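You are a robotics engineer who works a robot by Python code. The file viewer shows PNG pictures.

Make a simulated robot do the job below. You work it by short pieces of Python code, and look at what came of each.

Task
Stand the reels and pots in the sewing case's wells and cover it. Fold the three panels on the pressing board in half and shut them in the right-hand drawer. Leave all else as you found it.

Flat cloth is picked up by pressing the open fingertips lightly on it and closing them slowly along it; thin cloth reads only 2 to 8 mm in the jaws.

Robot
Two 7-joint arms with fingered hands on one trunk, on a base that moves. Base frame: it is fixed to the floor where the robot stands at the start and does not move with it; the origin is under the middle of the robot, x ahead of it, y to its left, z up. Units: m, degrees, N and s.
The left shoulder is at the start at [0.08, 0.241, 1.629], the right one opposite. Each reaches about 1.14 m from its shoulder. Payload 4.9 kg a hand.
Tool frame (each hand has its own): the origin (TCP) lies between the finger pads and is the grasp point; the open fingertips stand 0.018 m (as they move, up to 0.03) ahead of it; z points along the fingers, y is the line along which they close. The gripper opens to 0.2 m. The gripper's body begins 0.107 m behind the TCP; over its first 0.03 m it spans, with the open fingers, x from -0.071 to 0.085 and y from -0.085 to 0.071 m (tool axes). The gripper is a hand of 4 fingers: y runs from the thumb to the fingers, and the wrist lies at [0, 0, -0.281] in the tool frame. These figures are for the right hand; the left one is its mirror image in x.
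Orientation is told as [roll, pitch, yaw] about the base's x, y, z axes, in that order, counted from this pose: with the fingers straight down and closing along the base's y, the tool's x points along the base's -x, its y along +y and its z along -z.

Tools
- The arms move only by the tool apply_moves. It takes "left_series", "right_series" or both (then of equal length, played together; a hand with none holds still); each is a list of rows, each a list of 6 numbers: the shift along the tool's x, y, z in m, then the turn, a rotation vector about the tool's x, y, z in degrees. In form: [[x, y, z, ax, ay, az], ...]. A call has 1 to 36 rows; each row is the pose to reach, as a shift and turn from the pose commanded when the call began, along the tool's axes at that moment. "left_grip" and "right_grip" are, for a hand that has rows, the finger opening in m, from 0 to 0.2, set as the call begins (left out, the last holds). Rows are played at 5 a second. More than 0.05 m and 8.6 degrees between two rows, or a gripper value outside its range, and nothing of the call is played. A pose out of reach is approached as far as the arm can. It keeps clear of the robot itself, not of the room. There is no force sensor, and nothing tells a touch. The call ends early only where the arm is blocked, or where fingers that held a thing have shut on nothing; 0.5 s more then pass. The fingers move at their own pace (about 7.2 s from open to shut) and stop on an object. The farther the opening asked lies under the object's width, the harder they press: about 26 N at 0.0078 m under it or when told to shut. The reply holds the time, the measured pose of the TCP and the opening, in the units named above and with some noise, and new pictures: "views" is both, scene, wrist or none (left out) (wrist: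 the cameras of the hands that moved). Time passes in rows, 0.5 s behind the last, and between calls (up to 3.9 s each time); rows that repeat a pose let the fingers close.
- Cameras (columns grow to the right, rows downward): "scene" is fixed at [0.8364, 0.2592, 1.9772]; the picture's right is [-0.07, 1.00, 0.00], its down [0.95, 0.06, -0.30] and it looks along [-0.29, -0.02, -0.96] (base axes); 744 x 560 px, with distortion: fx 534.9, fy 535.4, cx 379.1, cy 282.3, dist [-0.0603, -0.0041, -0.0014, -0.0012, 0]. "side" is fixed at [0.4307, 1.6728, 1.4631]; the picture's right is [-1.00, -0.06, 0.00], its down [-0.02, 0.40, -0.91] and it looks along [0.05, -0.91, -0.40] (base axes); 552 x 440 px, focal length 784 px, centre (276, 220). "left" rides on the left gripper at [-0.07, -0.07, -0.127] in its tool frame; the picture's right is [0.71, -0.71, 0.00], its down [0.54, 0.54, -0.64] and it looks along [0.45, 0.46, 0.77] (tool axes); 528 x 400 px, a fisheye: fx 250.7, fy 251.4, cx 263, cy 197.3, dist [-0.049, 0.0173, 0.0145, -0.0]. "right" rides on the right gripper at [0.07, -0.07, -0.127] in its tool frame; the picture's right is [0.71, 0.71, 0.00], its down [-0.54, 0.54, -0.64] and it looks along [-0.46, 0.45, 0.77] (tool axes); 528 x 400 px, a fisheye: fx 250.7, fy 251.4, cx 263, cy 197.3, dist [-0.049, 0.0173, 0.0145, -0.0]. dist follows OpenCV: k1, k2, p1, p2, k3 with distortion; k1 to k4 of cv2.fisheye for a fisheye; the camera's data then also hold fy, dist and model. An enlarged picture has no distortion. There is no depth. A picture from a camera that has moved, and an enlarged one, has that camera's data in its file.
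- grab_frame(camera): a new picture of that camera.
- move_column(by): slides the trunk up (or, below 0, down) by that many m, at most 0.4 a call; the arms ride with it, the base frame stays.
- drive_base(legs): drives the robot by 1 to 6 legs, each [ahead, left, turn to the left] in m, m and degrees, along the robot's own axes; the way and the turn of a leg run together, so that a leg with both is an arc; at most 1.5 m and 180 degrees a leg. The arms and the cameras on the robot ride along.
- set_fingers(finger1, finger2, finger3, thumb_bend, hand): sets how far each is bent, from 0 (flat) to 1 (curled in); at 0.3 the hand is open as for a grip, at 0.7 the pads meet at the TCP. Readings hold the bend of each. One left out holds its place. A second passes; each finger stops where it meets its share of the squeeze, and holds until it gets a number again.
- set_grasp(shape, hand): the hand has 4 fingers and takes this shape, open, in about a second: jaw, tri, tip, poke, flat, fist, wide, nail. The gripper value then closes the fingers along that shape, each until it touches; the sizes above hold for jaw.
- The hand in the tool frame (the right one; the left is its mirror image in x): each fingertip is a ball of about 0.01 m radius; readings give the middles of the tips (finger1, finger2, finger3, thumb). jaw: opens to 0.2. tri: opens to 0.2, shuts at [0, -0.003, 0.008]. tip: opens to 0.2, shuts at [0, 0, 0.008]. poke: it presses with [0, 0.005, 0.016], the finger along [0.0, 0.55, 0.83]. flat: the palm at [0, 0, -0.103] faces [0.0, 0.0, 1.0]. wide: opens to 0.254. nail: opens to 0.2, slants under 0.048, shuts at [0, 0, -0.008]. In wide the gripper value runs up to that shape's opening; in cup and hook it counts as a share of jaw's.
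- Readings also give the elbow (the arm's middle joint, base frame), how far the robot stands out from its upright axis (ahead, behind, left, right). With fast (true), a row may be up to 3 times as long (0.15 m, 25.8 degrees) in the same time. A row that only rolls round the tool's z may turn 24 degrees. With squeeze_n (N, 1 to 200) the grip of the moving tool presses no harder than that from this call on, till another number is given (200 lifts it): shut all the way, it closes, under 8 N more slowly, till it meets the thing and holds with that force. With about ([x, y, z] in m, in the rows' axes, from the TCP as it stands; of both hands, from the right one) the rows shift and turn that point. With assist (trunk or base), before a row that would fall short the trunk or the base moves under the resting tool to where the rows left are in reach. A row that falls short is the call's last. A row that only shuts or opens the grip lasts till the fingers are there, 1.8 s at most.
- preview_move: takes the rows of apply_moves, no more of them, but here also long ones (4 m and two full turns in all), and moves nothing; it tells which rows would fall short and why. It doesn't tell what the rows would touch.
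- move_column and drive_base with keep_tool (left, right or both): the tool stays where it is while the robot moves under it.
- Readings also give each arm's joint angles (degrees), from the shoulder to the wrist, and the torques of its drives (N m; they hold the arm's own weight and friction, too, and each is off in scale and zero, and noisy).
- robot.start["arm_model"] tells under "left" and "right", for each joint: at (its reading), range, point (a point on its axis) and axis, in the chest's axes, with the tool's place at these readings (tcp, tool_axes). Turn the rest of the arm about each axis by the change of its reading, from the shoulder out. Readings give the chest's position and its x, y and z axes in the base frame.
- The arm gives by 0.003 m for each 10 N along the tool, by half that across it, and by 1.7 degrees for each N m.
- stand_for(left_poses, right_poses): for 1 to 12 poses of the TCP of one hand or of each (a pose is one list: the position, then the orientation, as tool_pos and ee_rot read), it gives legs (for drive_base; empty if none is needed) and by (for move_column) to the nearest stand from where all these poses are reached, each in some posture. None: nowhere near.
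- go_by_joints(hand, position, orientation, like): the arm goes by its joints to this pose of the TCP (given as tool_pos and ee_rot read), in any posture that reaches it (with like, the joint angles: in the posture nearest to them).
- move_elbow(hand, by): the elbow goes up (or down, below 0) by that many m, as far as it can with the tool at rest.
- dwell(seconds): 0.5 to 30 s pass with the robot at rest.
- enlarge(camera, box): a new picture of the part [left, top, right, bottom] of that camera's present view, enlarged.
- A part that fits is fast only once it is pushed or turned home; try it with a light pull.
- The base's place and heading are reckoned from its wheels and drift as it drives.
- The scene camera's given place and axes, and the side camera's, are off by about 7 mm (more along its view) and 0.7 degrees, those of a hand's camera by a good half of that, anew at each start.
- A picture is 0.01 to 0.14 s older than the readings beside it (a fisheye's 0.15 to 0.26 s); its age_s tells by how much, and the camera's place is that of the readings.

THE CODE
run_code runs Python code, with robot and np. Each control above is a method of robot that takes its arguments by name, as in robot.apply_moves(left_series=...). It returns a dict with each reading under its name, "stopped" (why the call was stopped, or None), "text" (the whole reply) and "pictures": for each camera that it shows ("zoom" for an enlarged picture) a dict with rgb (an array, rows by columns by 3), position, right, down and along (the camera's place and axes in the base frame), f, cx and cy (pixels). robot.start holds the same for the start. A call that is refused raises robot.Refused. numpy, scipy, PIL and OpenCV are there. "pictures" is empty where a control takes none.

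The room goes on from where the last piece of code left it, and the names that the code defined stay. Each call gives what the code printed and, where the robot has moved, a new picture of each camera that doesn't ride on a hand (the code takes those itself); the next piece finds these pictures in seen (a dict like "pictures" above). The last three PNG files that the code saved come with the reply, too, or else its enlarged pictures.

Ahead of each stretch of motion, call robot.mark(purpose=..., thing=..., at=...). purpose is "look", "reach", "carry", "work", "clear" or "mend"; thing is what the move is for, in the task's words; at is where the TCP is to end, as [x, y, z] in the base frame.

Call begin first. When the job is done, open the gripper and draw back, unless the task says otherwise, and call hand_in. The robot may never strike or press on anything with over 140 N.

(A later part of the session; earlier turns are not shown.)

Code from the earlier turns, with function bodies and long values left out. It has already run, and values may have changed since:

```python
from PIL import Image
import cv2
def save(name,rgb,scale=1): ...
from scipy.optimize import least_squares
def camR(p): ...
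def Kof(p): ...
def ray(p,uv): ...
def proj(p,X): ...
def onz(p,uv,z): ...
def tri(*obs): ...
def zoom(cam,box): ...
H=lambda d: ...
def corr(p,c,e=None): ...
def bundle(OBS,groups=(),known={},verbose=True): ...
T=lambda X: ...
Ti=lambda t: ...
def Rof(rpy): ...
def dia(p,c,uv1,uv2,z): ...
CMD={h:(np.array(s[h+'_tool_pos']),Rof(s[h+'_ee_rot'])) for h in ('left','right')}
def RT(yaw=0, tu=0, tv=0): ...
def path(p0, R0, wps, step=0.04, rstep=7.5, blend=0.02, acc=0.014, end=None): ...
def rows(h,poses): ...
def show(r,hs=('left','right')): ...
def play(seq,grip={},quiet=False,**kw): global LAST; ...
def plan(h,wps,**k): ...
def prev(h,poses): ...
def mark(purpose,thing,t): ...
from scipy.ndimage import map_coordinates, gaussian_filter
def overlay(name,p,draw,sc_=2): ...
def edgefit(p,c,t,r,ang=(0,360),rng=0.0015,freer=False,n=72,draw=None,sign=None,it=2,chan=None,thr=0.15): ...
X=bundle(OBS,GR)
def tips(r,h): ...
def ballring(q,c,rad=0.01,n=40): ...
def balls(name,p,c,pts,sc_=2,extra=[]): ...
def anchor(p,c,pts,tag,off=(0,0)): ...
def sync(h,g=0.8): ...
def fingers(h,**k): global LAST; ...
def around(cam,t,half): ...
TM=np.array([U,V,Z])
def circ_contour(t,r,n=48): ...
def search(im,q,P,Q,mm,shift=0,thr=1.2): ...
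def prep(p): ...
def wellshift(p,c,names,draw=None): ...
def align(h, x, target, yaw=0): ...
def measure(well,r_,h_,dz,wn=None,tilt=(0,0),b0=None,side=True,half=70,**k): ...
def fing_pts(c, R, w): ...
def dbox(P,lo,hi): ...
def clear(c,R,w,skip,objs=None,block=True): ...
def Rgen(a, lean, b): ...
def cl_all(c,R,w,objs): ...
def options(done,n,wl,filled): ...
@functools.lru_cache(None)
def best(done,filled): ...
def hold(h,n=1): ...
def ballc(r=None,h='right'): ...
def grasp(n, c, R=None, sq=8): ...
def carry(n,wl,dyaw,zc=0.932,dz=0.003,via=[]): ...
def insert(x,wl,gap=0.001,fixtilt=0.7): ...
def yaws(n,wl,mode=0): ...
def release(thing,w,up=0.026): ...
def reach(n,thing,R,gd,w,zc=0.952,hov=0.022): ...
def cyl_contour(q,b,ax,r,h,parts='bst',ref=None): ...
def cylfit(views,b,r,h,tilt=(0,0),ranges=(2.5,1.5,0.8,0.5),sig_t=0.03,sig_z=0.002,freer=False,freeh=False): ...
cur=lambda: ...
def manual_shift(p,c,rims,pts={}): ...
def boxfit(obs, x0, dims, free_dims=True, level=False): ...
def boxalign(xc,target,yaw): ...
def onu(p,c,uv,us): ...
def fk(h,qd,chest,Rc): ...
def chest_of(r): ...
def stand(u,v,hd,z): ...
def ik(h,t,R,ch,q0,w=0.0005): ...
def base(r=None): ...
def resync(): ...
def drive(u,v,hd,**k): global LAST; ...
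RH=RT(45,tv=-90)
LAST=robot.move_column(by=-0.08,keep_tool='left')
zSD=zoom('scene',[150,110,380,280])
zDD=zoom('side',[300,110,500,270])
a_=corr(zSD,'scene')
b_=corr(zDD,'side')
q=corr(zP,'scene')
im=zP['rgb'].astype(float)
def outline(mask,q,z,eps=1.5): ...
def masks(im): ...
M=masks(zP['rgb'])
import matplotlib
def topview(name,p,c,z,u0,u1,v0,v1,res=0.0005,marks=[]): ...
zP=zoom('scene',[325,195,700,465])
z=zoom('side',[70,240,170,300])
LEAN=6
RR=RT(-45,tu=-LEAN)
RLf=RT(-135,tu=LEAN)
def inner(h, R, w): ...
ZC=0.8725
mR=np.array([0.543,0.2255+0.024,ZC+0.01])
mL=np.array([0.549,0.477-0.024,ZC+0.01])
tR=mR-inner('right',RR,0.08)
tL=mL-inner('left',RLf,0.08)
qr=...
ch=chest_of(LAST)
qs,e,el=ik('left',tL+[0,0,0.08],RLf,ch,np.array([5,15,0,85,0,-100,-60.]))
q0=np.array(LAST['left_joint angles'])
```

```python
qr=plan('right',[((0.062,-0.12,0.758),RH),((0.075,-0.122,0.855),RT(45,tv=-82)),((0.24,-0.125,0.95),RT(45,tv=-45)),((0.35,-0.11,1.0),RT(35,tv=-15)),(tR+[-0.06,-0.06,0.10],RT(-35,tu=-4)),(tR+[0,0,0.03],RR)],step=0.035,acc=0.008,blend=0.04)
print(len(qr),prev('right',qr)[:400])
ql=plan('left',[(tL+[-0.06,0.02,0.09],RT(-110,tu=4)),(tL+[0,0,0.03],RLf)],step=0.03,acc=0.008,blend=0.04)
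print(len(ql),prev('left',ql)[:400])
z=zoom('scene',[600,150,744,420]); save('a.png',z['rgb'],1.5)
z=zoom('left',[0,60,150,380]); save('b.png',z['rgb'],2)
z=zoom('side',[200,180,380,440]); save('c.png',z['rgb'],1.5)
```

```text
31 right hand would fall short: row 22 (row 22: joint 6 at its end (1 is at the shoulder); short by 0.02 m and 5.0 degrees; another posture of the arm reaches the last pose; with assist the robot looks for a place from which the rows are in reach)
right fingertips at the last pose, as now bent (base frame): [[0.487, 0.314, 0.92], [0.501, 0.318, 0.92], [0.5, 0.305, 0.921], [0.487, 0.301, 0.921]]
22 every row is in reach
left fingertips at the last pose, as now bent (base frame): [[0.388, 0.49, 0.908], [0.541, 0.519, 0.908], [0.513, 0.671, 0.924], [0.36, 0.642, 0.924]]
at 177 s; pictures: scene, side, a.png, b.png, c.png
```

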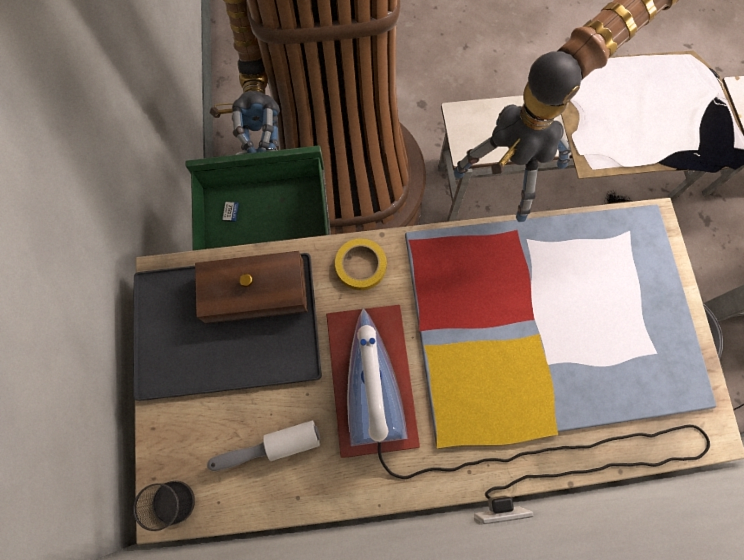

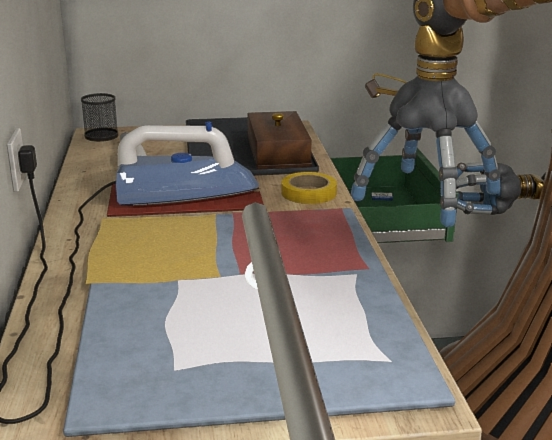

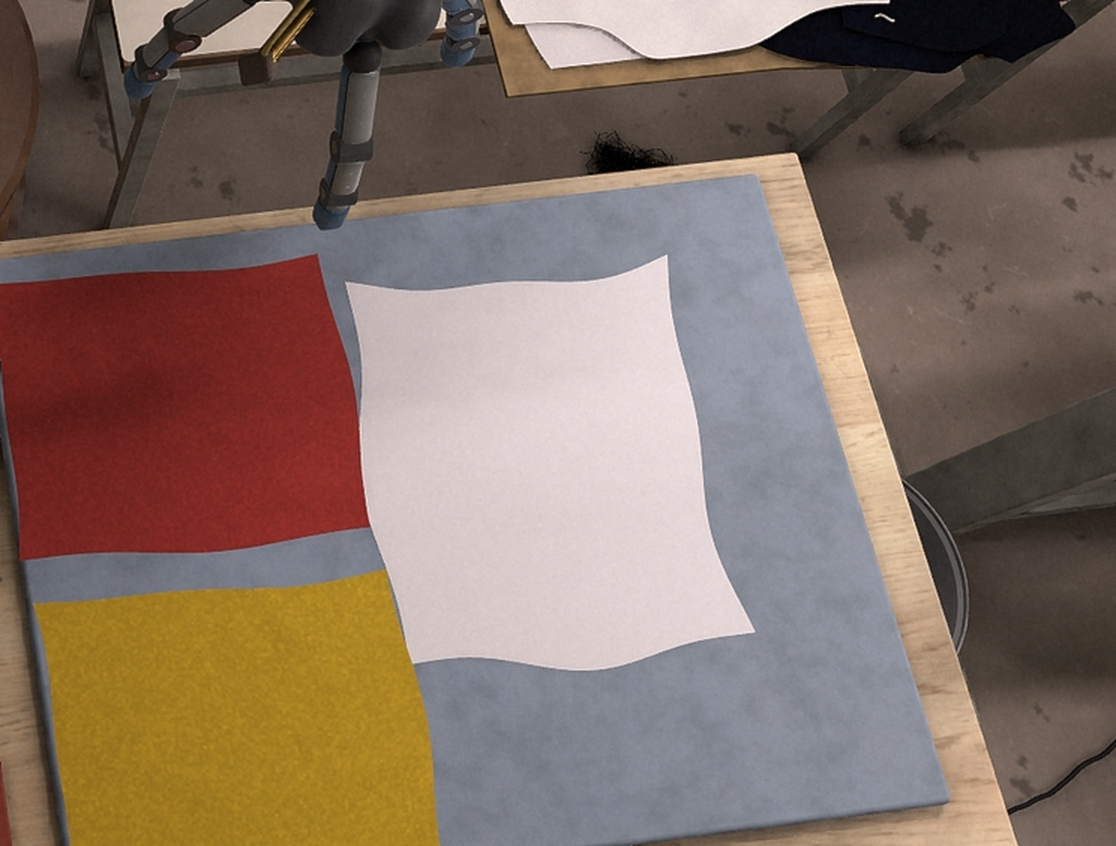

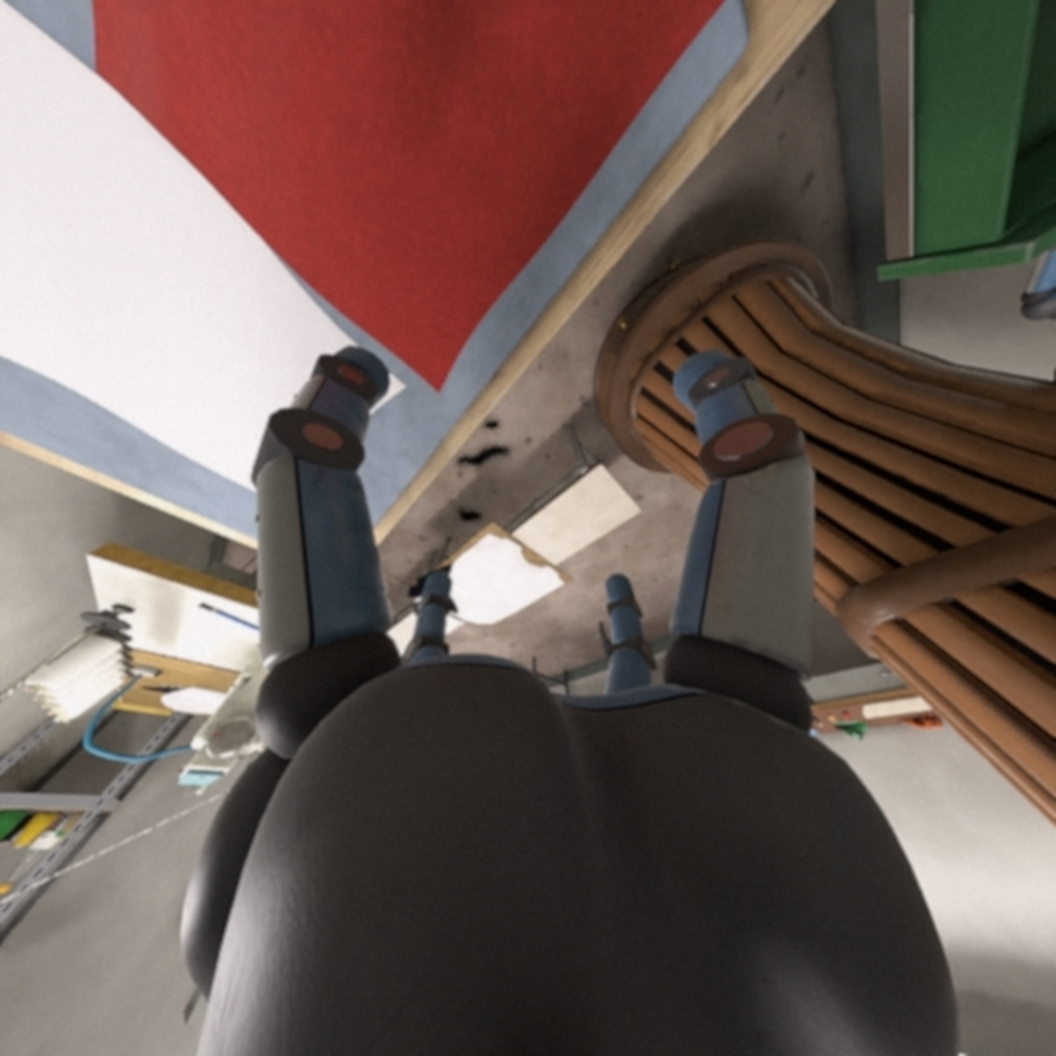

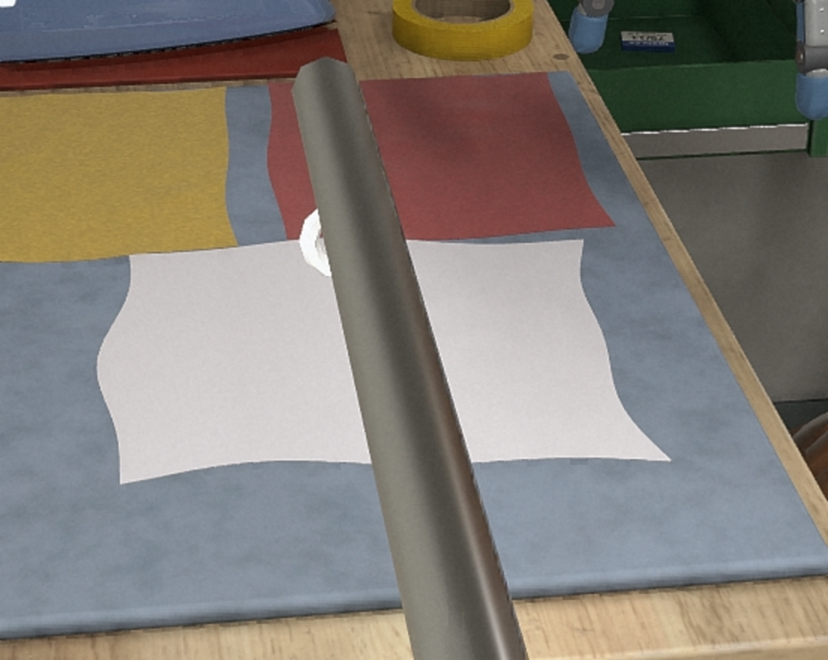

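```python
qr=plan('right',[((0.062,-0.12,0.758),RH),((0.075,-0.122,0.855),RT(45,tv=-82)),((0.24,-0.125,0.925),RT(45,tv=-48)),((0.35,-0.10,0.945),RT(35,tv=-25)),((0.40,0.08,0.96),RT(-15,tv=-12)),(tR+[-0.03,-0.02,0.065],RT(-40,tu=-4,tv=-3)),(tR+[0,0,0.03],RR)],step=0.035,acc=0.008,blend=0.04)
t_=prev('right',qr); print(len(qr),t_[:400]); assert t_.startswith('every')
mark('clear','right-hand drawer',(0.062,-0.12,0.758))
play({'right':hold('right',1)},{'right':0.046},squeeze_n=10)
mark('reach','red panel',tR)
ql=plan('left',[(tL+[-0.06,0.02,0.09],RT(-110,tu=4)),(tL+[0,0,0.03],RLf)],step=0.024,rstep=5,acc=0.008,blend=0.04); print(len(ql))
r=play({'right':qr[:6],'left':ql[:6]},{'left':0.08}) if False else None
r=play({'right':qr,'left':ql},{'left':0.08})
print(r['left_fingertips'],r['right_fingertips'])
gR=robot.grab_frame(camera='right')['pictures']['right']; save('a.png',gR['rgb'],2)
gL=robot.grab_frame(camera='left')['pictures']['left']; save('b.png',gL['rgb'],2)
```

```text
30 every row is in reach
right fingertips at the last pose, as now bent (base frame): [[0.487, 0.314, 0.92], [0.501, 0.318, 0.92], [0.5, 0.305, 0.921], [0.487, 0.301, 0.921]]
t 178.6 stopped None
  right T [ 0.108  -0.1167  0.7571] err mm [-0.   0.3 -0.6] deg [ 0.2 -0.3  0.1] grip 0.0449 elbowT [-0.233 -0.118  1.166] q [6.2, -36.9, -1.2, 50.9, -5.6, 76.4, -134.1]
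30
t 185.2 stopped None
  right T [0.5424 0.2156 0.9258] err mm [-0.6  0.5  1.6] deg [ 0.3 -0.1  0.1] grip 0.0451 elbowT [ 0.259 -0.068  1.189] q [-11.0, 32.7, -40.8, 72.7, 17.0, -101.9, 4.2]
  left T [0.5486 0.487  0.9235] err mm [-0.4 -0.3 -0.7] deg [-0.1 -0.   0. ] grip 0.0787 elbowT [0.29  0.669 1.457] q [53.3, 81.3, -127.2, 93.2, 71.8, -58.3, 5.0]
[[-0.0491, 0.0005, 0.008], [-0.0004, 0.0498, 0.0085], [0.0487, -0.0002, 0.0079], [0.0006, -0.05, 0.008]] [[0.0334, 0.0001, 0.0077], [-0.0006, 0.0332, 0.0082], [-0.0326, 0.0003, 0.0077], [-0.0003, -0.033, 0.0078]]
at 185 s; pictures: scene, side, a.png, b.png
```

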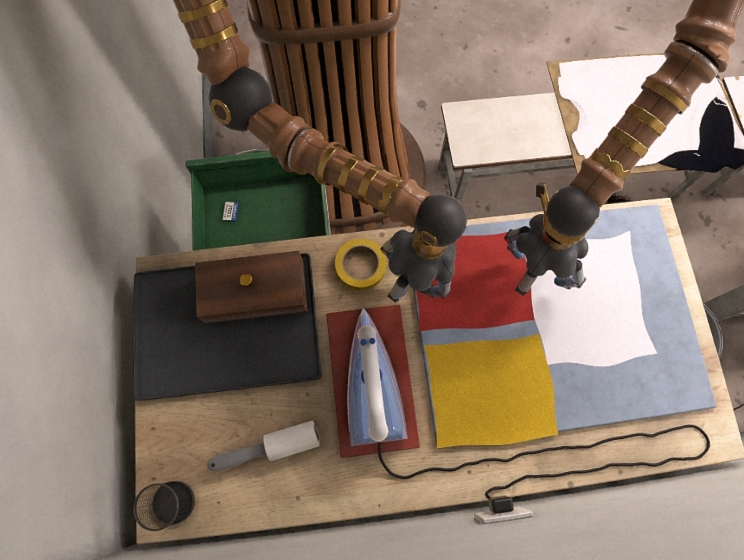

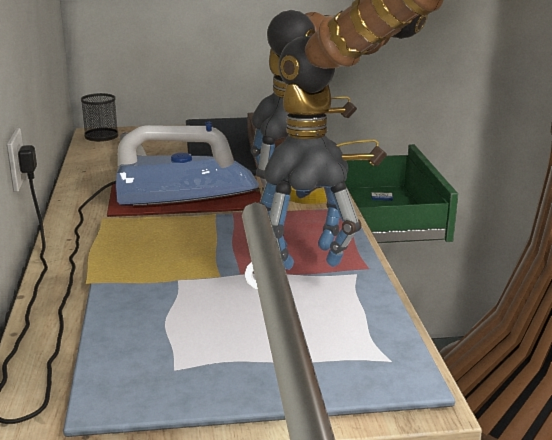

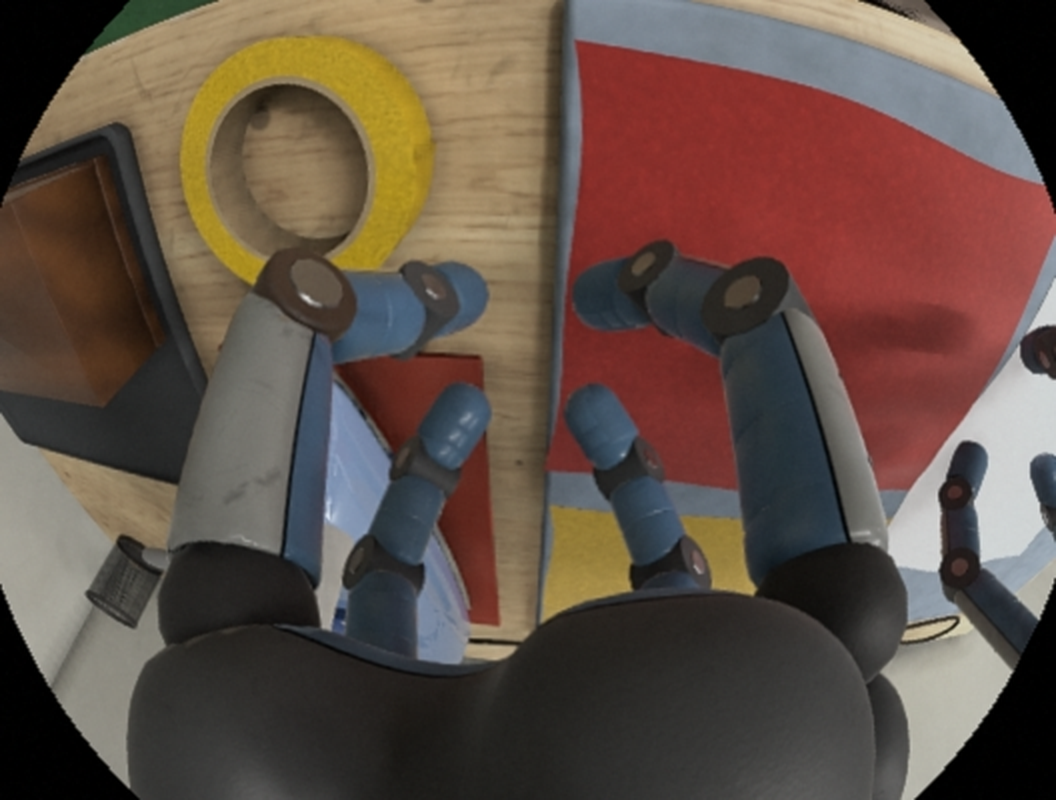

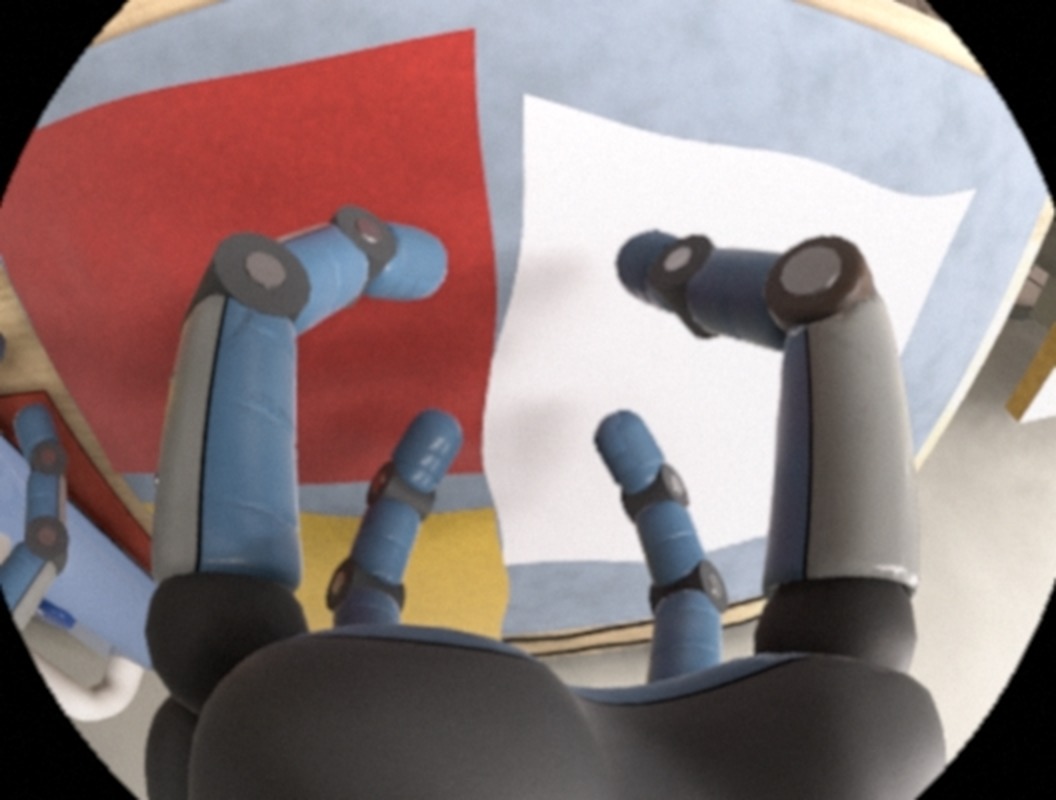

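```python
def offset(p,c,d):
    q=corr(p,c)
    f=lambda o:(proj(q,np.array([X[n] for n in d])+Ti(o)).reshape(-1,2)-np.array(list(d.values()))/2).ravel()
    so=least_squares(f,[0,0,0.],x_scale=1e-3); print(c,'offset mm',(so.x*1000).round(1),'res',so.fun.round(1)); return so.x
offset(gR,'right',dict(rnr=(575,40),rfr=(548,470),ynr=(551,506)))
offset(gL,'left',dict(rnl=(474,29),wnr=(524,94),wnl=(975,189),ynl=(494,507)))
z=zoom('left',[163,80,363,280]); balls('a.png',z,'left',tips(LAST,'left'))
z=zoom('side',[255,200,375,290]); balls('b.png',z,'side',list(tips(LAST,'left'))+list(tips(LAST,'right')))
z=zoom('right',[163,80,363,280]); balls('c.png',z,'right',tips(LAST,'right'))
```

```text
right offset mm [0.2 0.4 2.3] res [ 1.   0.  -1.4  0.  -0.2 -0.2]
left offset mm [-2.   1.7  1.4] res [ 0.  -0.7 -0.1  0.3 -0.6  0.2  0.5  0.4]
at 185 s; pictures: a.png, b.png, c.png
```

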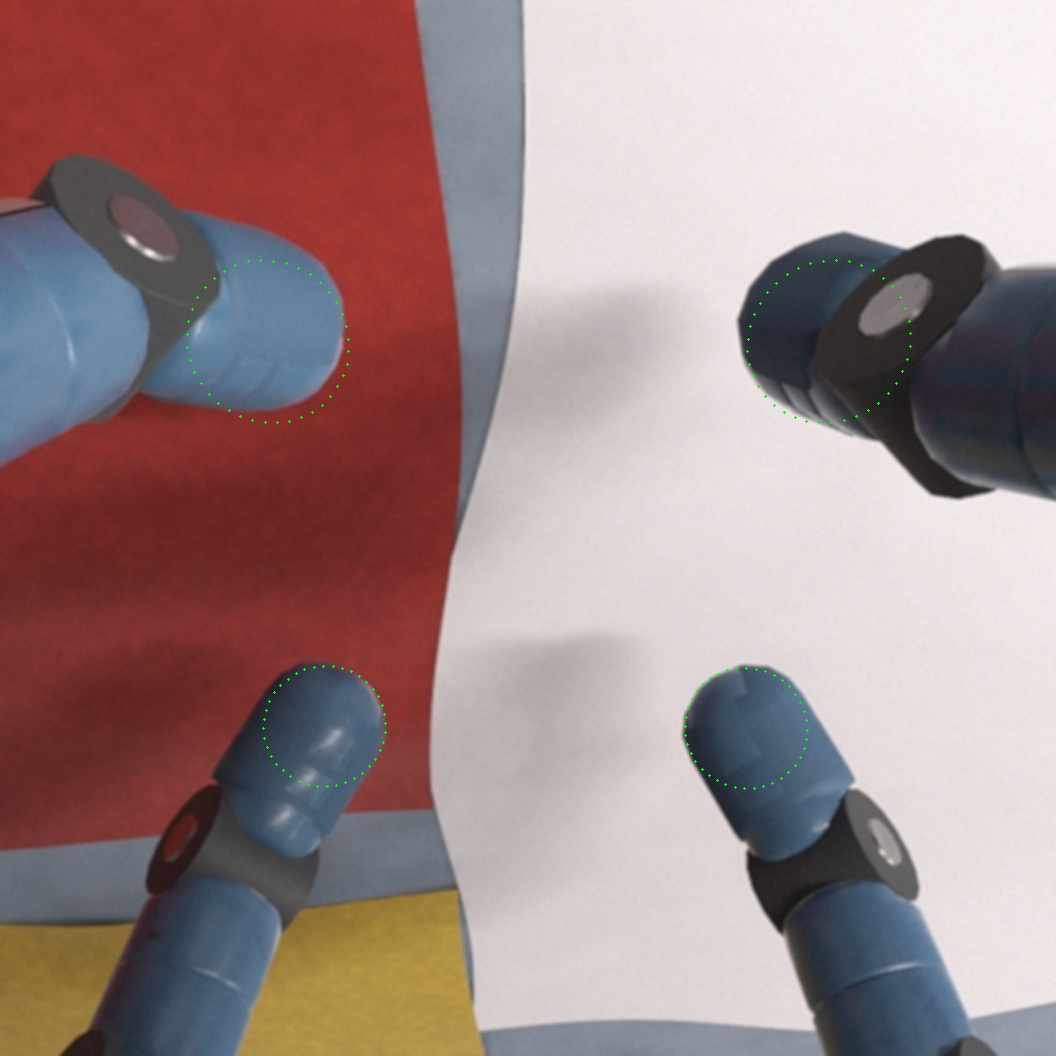

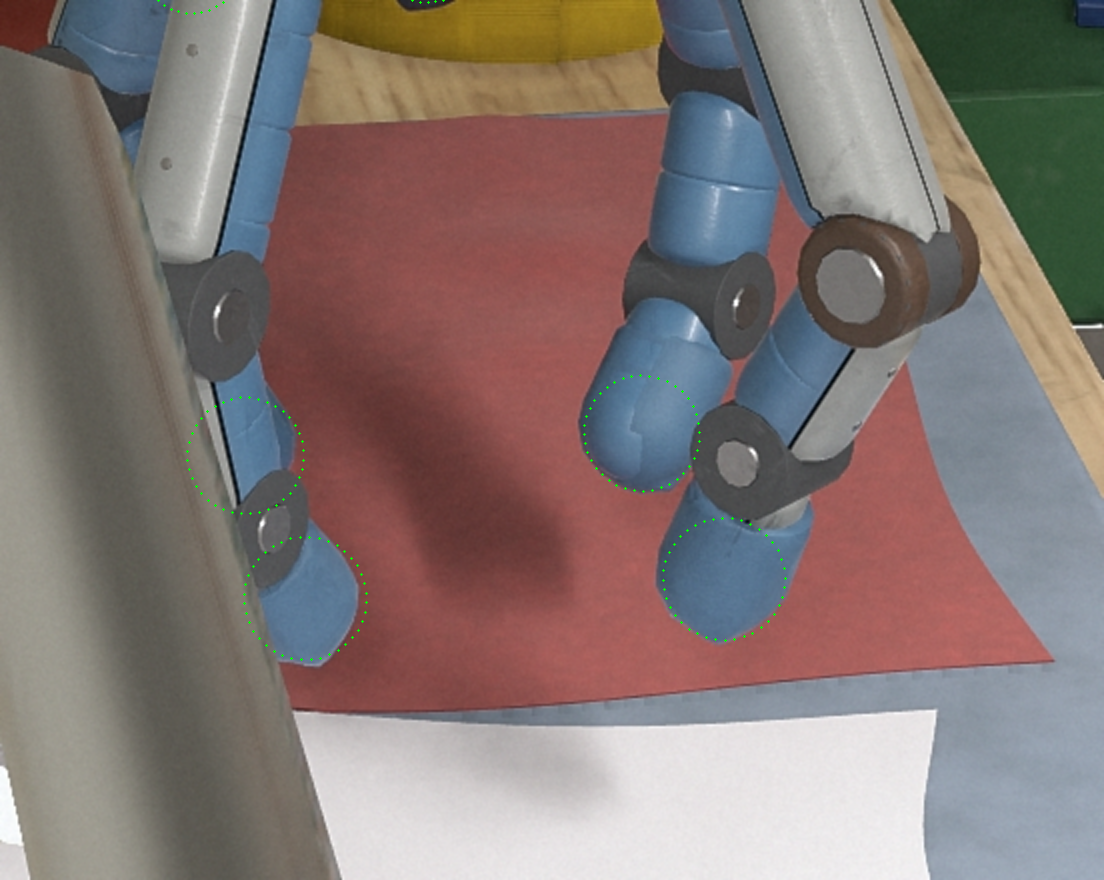

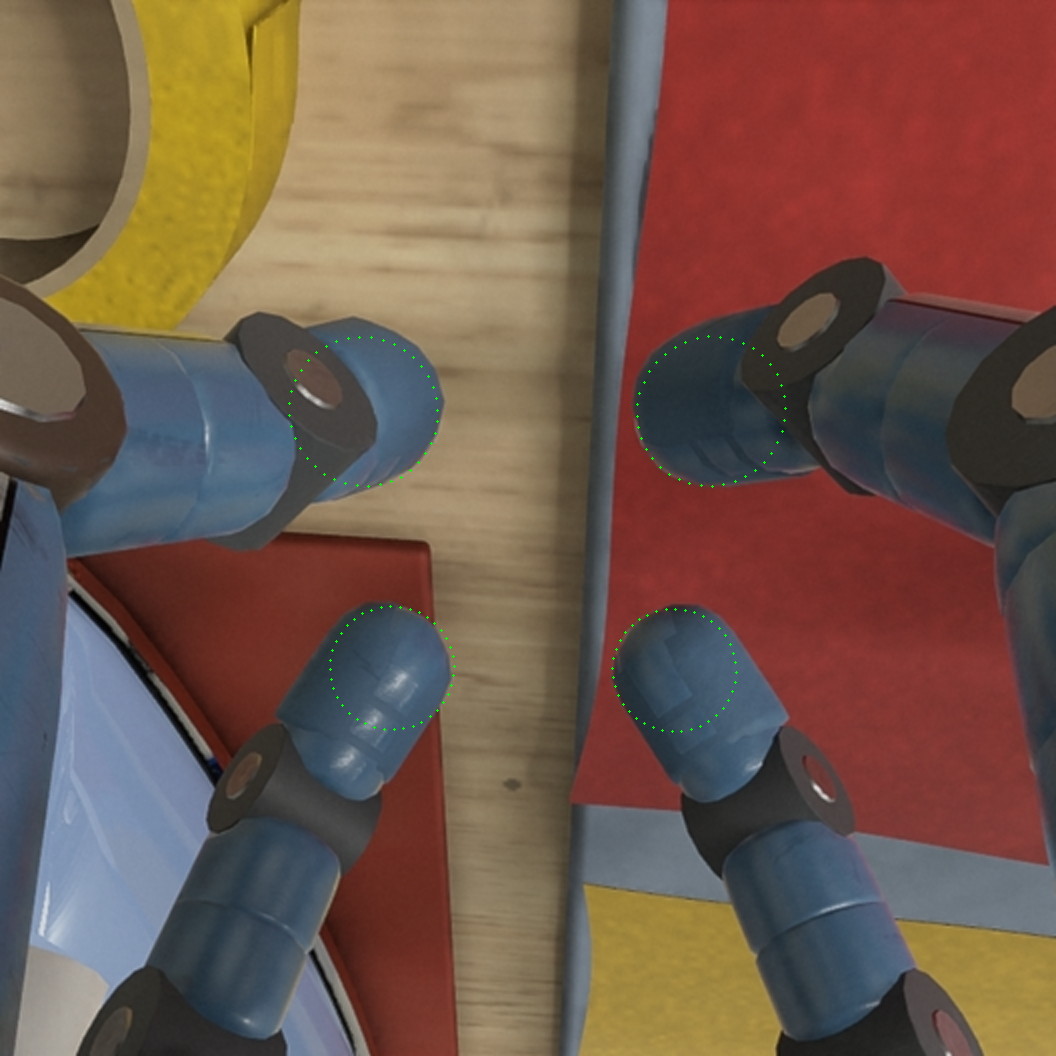

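```python
sync('right'); sync('left')
mR=np.array([0.543,0.2255+0.025,0.8825]); mL=np.array([0.547,0.478-0.025,0.8825])
tR=mR-inner('right',RR,0.08); tL=mL-inner('left',RLf,0.08)
tq0={h:np.array(LAST[h+'_joint torques']) for h in ('left','right')}
r=play({'right':plan('right',[(tR,RR)],step=0.005,acc=0.003,end=0.001),'left':plan('left',[(tL,RLf)],step=0.005,acc=0.003,end=0.001)},{'right':0.08,'left':0.08})
def report():
    for h in ('left','right'): print(h,LAST[h+'_fingertips'],[T(a).round(4).tolist() for a in tips(LAST,h)],'dtq',(np.array(LAST[h+'_joint torques'])-tq0[h]).round(2))
report()
def views(tag=''):
    save('a.png',robot.grab_frame(camera='right')['pictures']['right']['rgb'],2)
    save('b.png',robot.grab_frame(camera='left')['pictures']['left']['rgb'],2)
views(); save('c.png',zoom('side',[225,190,385,310])['rgb'],2)
```

```text
t 187.7 stopped None
  right T [0.5429 0.217  0.8955] err mm [-0.1  0.8  1.3] deg [ 0.6 -0.1  0.2] grip 0.0792 elbowT [ 0.256 -0.064  1.188] q [-11.9, 32.4, -40.7, 68.5, 16.8, -97.7, 3.7]
  left T [0.548  0.4869 0.895 ] err mm [ 1.  -0.4  0.8] deg [-0.3 -0.1 -0. ] grip 0.079 elbowT [0.29  0.662 1.434] q [52.7, 78.4, -127.9, 90.0, 70.4, -57.2, 4.1]
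left [[-0.0491, 0.0005, 0.008], [-0.0004, 0.0498, 0.0085], [0.0487, -0.0002, 0.0079], [0.0006, -0.05, 0.008]] [[0.5137, 0.4528, 0.8835], [0.583, 0.4524, 0.883], [0.5823, 0.5221, 0.8906], [0.5131, 0.5233, 0.8906]] dtq [ 1.26 -0.83 -1.3   0.51 -0.06 -0.04 -0.04]
right [[0.0494, -0.0014, 0.0077], [0.0002, 0.0483, 0.0072], [-0.0487, -0.0003, 0.0082], [-0.0003, -0.0499, 0.0078]] [[0.5069, 0.2499, 0.8846], [0.5768, 0.2506, 0.8852], [0.5773, 0.1818, 0.8907], [0.508, 0.1808, 0.891]] dtq [-0.13 -1.2  -0.45 -1.54 -0.01  0.05 -0.03]
at 188 s; pictures: scene, side, a.png, b.png, c.png
```

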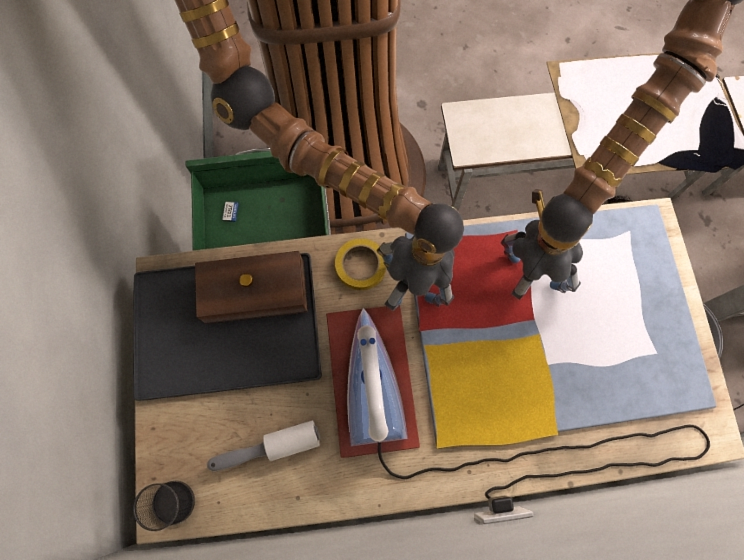

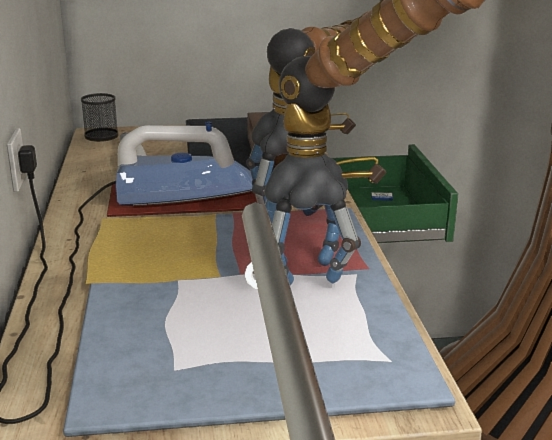

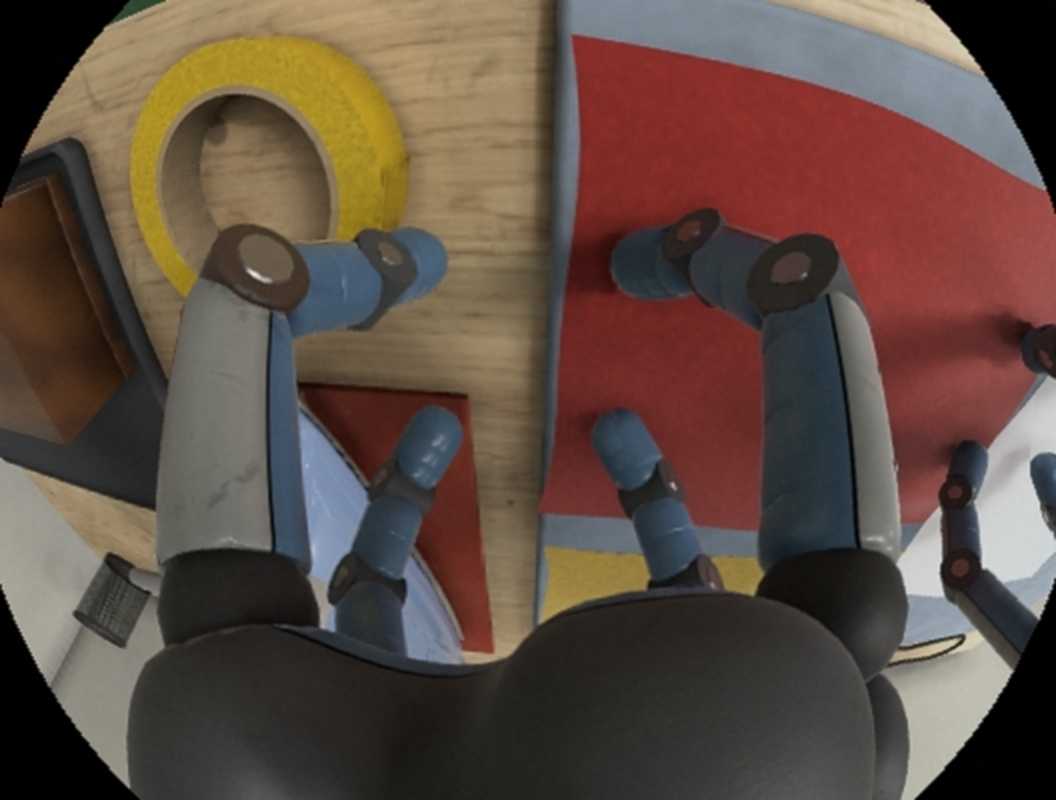

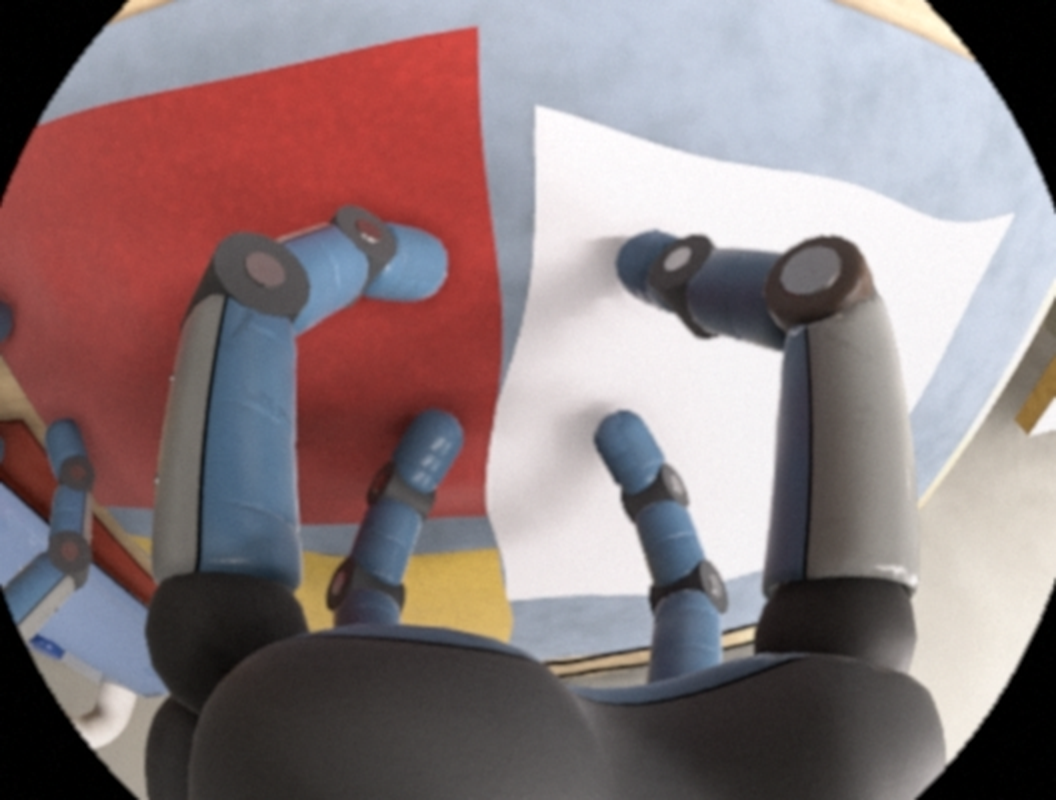

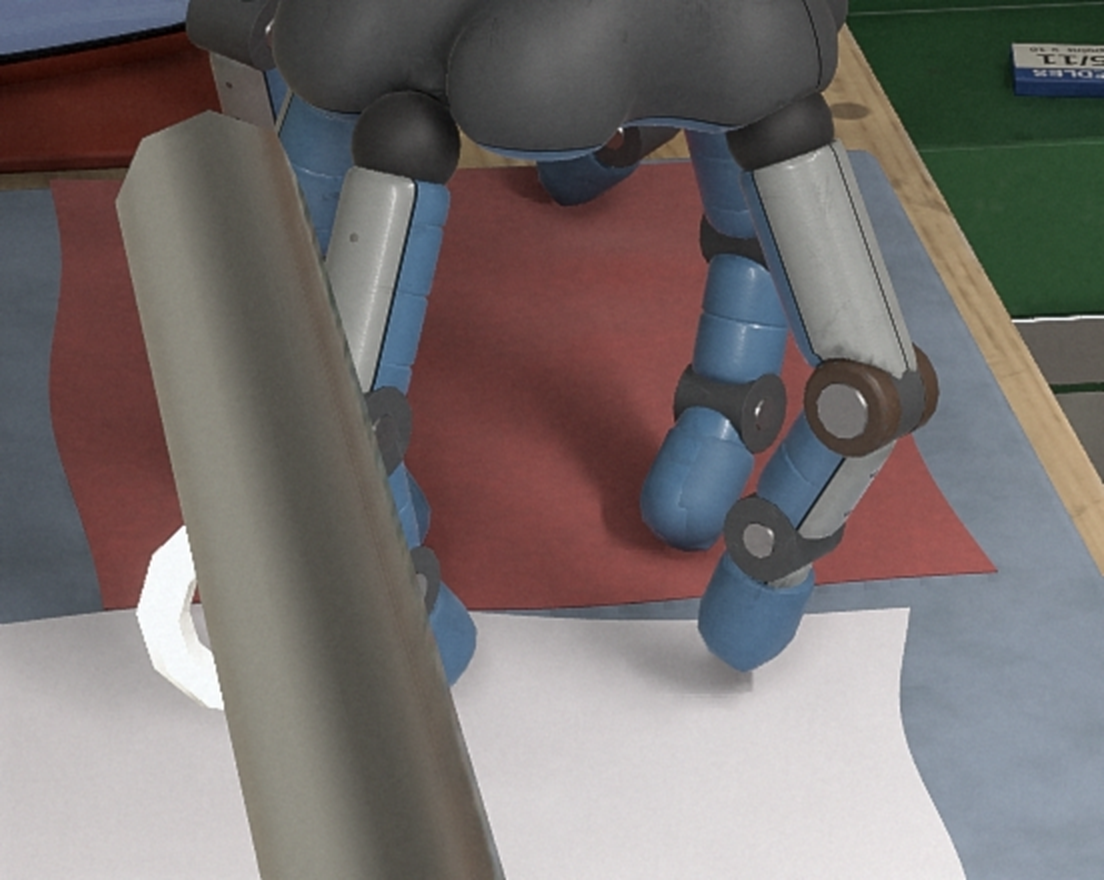

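```python
def gather(w0,w1,ms,Rs,wend=None,extra=0,dz=0.0,sq=10):
    # ms: where the middle of the inner fingertips stays; the hands follow the closing
    n=int(np.ceil((w0-w1)/0.00556)); ws=np.maximum(w0-0.00556*np.arange(1,n+1),w1); ws=list(ws)+[w1]*extra
    seq={h:[(Ti(ms[h]+[0,0,dz]-inner(h,Rs[h],w)),Rs[h]) for w in ws] for h in ms}
    return play(seq,{h:(w1 if wend is None else wend) for h in ms},squeeze_n=sq)
MS=dict(right=mR,left=mL); RS=dict(right=RR,left=RLf)
r=gather(0.08,0.04,MS,RS,dz=-0.0003); report()
views(); save('c.png',zoom('side',[225,190,385,310])['rgb'],2)
```

```text
t 189.8 stopped None
  right T [0.5435 0.2303 0.8932] err mm [0.5 0.  0.8] deg [ 0.1 -0.2  0.2] grip 0.0403 elbowT [ 0.262 -0.053  1.195] q [-13.9, 33.8, -40.5, 66.0, 17.2, -96.8, 4.8]
  left T [0.5479 0.4733 0.8927] err mm [0.9 0.  0.3] deg [-0.1 -0.1 -0. ] grip 0.0389 elbowT [0.295 0.656 1.43 ] q [51.8, 77.9, -127.6, 90.3, 69.6, -57.8, 5.7]
left [[-0.0282, 0.0, 0.0067], [-0.0004, 0.0271, 0.0063], [0.0291, -0.0004, 0.0078], [-0.0005, -0.0311, 0.0077]] [[0.528, 0.4541, 0.884], [0.5668, 0.4546, 0.8845], [0.5682, 0.4948, 0.8871], [0.5256, 0.4956, 0.8872]] dtq [ 0.34 -1.13 -0.49  1.16  0.25  0.33 -0.04]
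right [[0.0269, 0.0004, 0.007], [0.0, 0.0283, 0.0063], [-0.0289, 0.0009, 0.008], [-0.0001, -0.0298, 0.0082]] [[0.5248, 0.2487, 0.8842], [0.5635, 0.2496, 0.885], [0.5647, 0.2098, 0.8873], [0.5227, 0.2083, 0.8871]] dtq [-1.08 -0.41 -0.29 -0.25  0.21  0.15 -0.01]
at 190 s; pictures: scene, side, a.png, b.png, c.png
```

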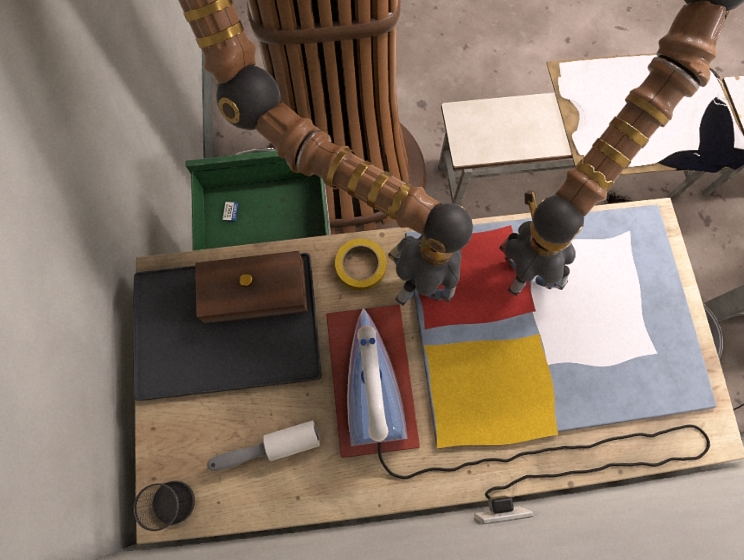

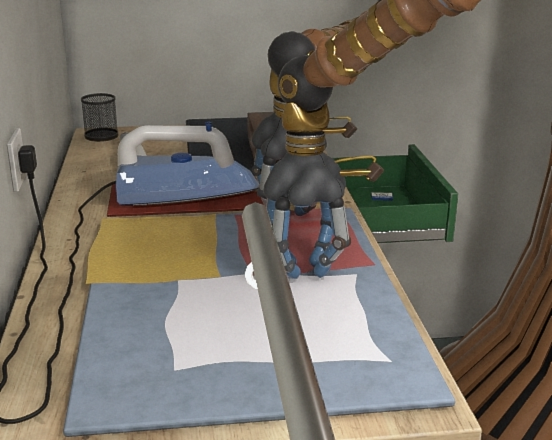

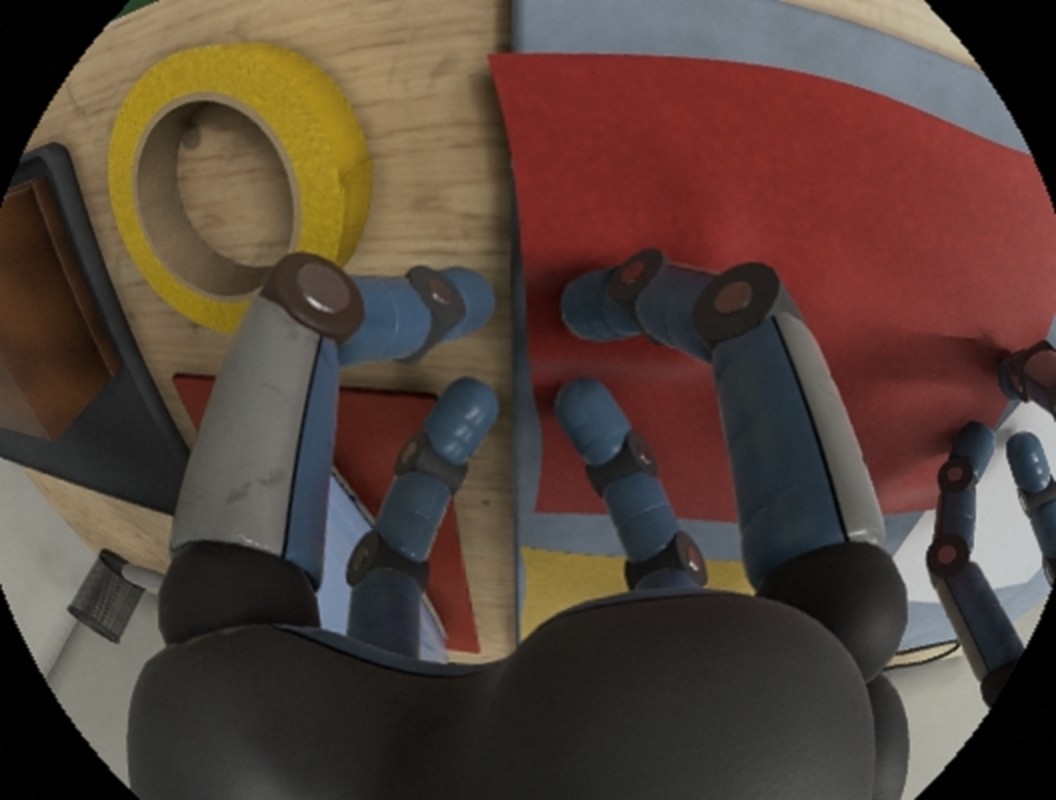

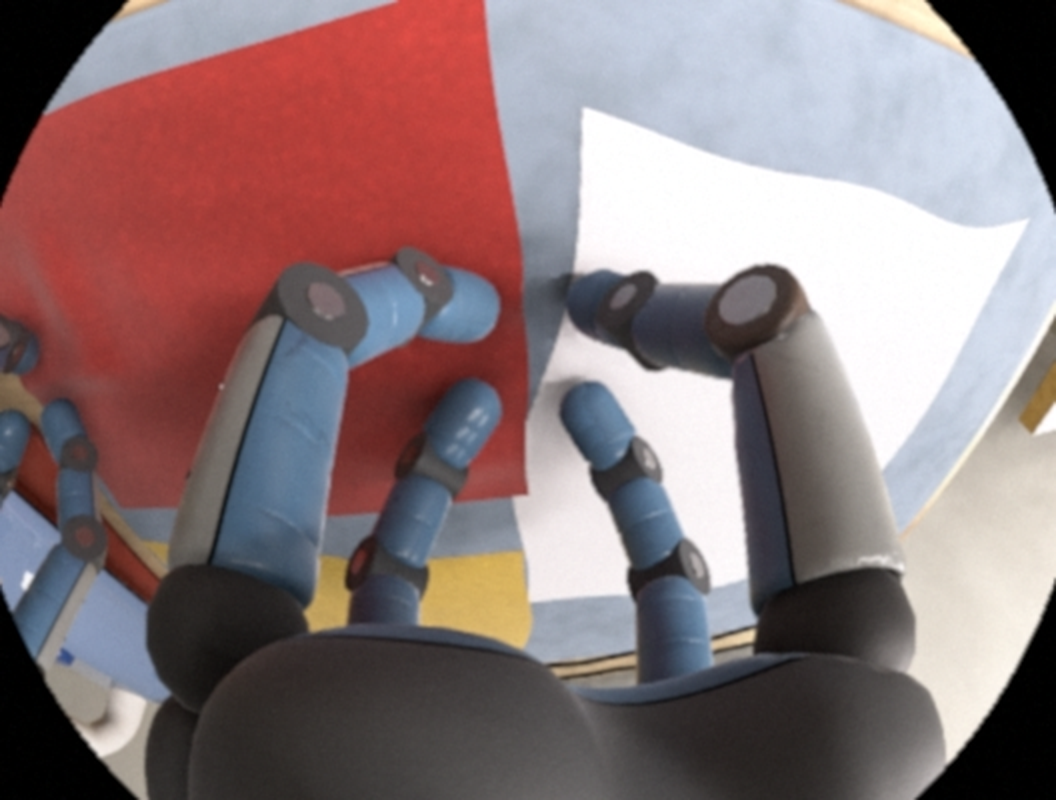

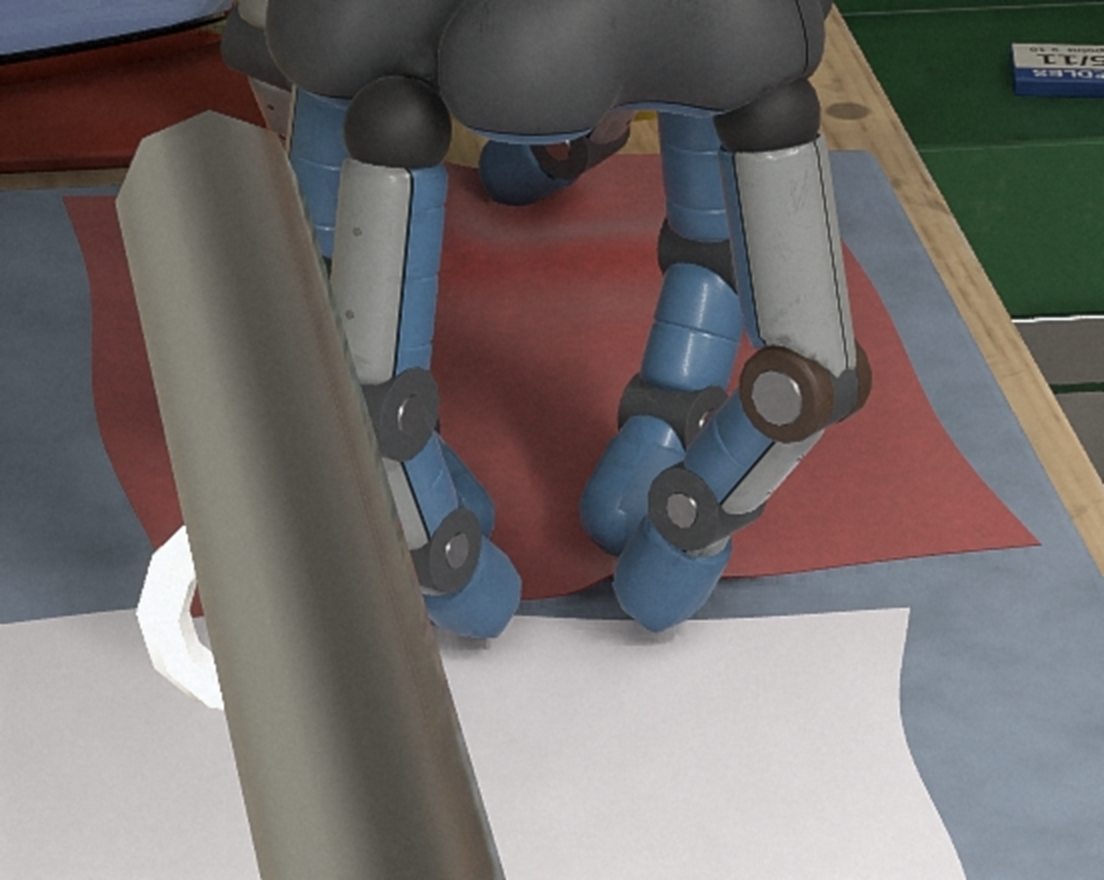

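```python
import inspect
print(LAST['text'])
views()
z=zoom('scene',[325,195,700,465])
```

```text
time_s: 189.8
left_tool_pos: [0.452, 0.5656, 0.8927]
left_ee_rot: [-4.1, 4.2, -124.6]
left_grip_width: 0.0389
left_shape: jaw
left_bend: [0.63, 0.63, 0.62, 0.62]
left_fingertips: [[-0.0282, 0.0, 0.0067], [-0.0004, 0.0271, 0.0063], [0.0291, -0.0004, 0.0078], [-0.0005, -0.0311, 0.0077]]
left_joint angles: [51.8, 77.9, -127.6, 90.3, 69.6, -57.8, 5.7]
left_joint torques: [-0.36, 17.97, 11.77, 1.53, 0.08, -0.15, -0.27]
left_elbow: [0.17, 0.699, 1.43]
right_tool_pos: [0.4922, 0.3259, 0.8932]
right_ee_rot: [-4.0, -4.3, -34.1]
right_grip_width: 0.0403
right_shape: jaw
right_bend: [0.63, 0.63, 0.62, 0.62]
right_fingertips: [[0.0269, 0.0004, 0.007], [0.0, 0.0283, 0.0063], [-0.0289, 0.0009, 0.008], [-0.0001, -0.0298, 0.0082]]
right_joint angles: [-13.9, 33.8, -40.5, 66.0, 17.2, -96.8, 4.8]
right_joint torques: [0.11, 20.74, 3.93, 11.84, 0.21, -0.14, 0.05]
right_elbow: [0.267, -0.004, 1.195]
left joints allow a turn about the tool's z of: [180.0, -210.0]
right joints allow a turn about the tool's z of: [180.0, -200.0]
trunk travel left (down, up): [-0.567, 0.273]
robot x, y, heading: [-0.0956, 0.0785, 10.6]
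stands out: [0.7, 0.3, 0.65, 0.33]
chest position: [-0.0892, 0.0848, 1.5487]
chest axes: [[0.9833, 0.1821, -0.0042], [-0.1821, 0.9833, -0.0022], [0.0037, 0.0029, 1.0]]
at 190 s; pictures: a.png, b.png
```

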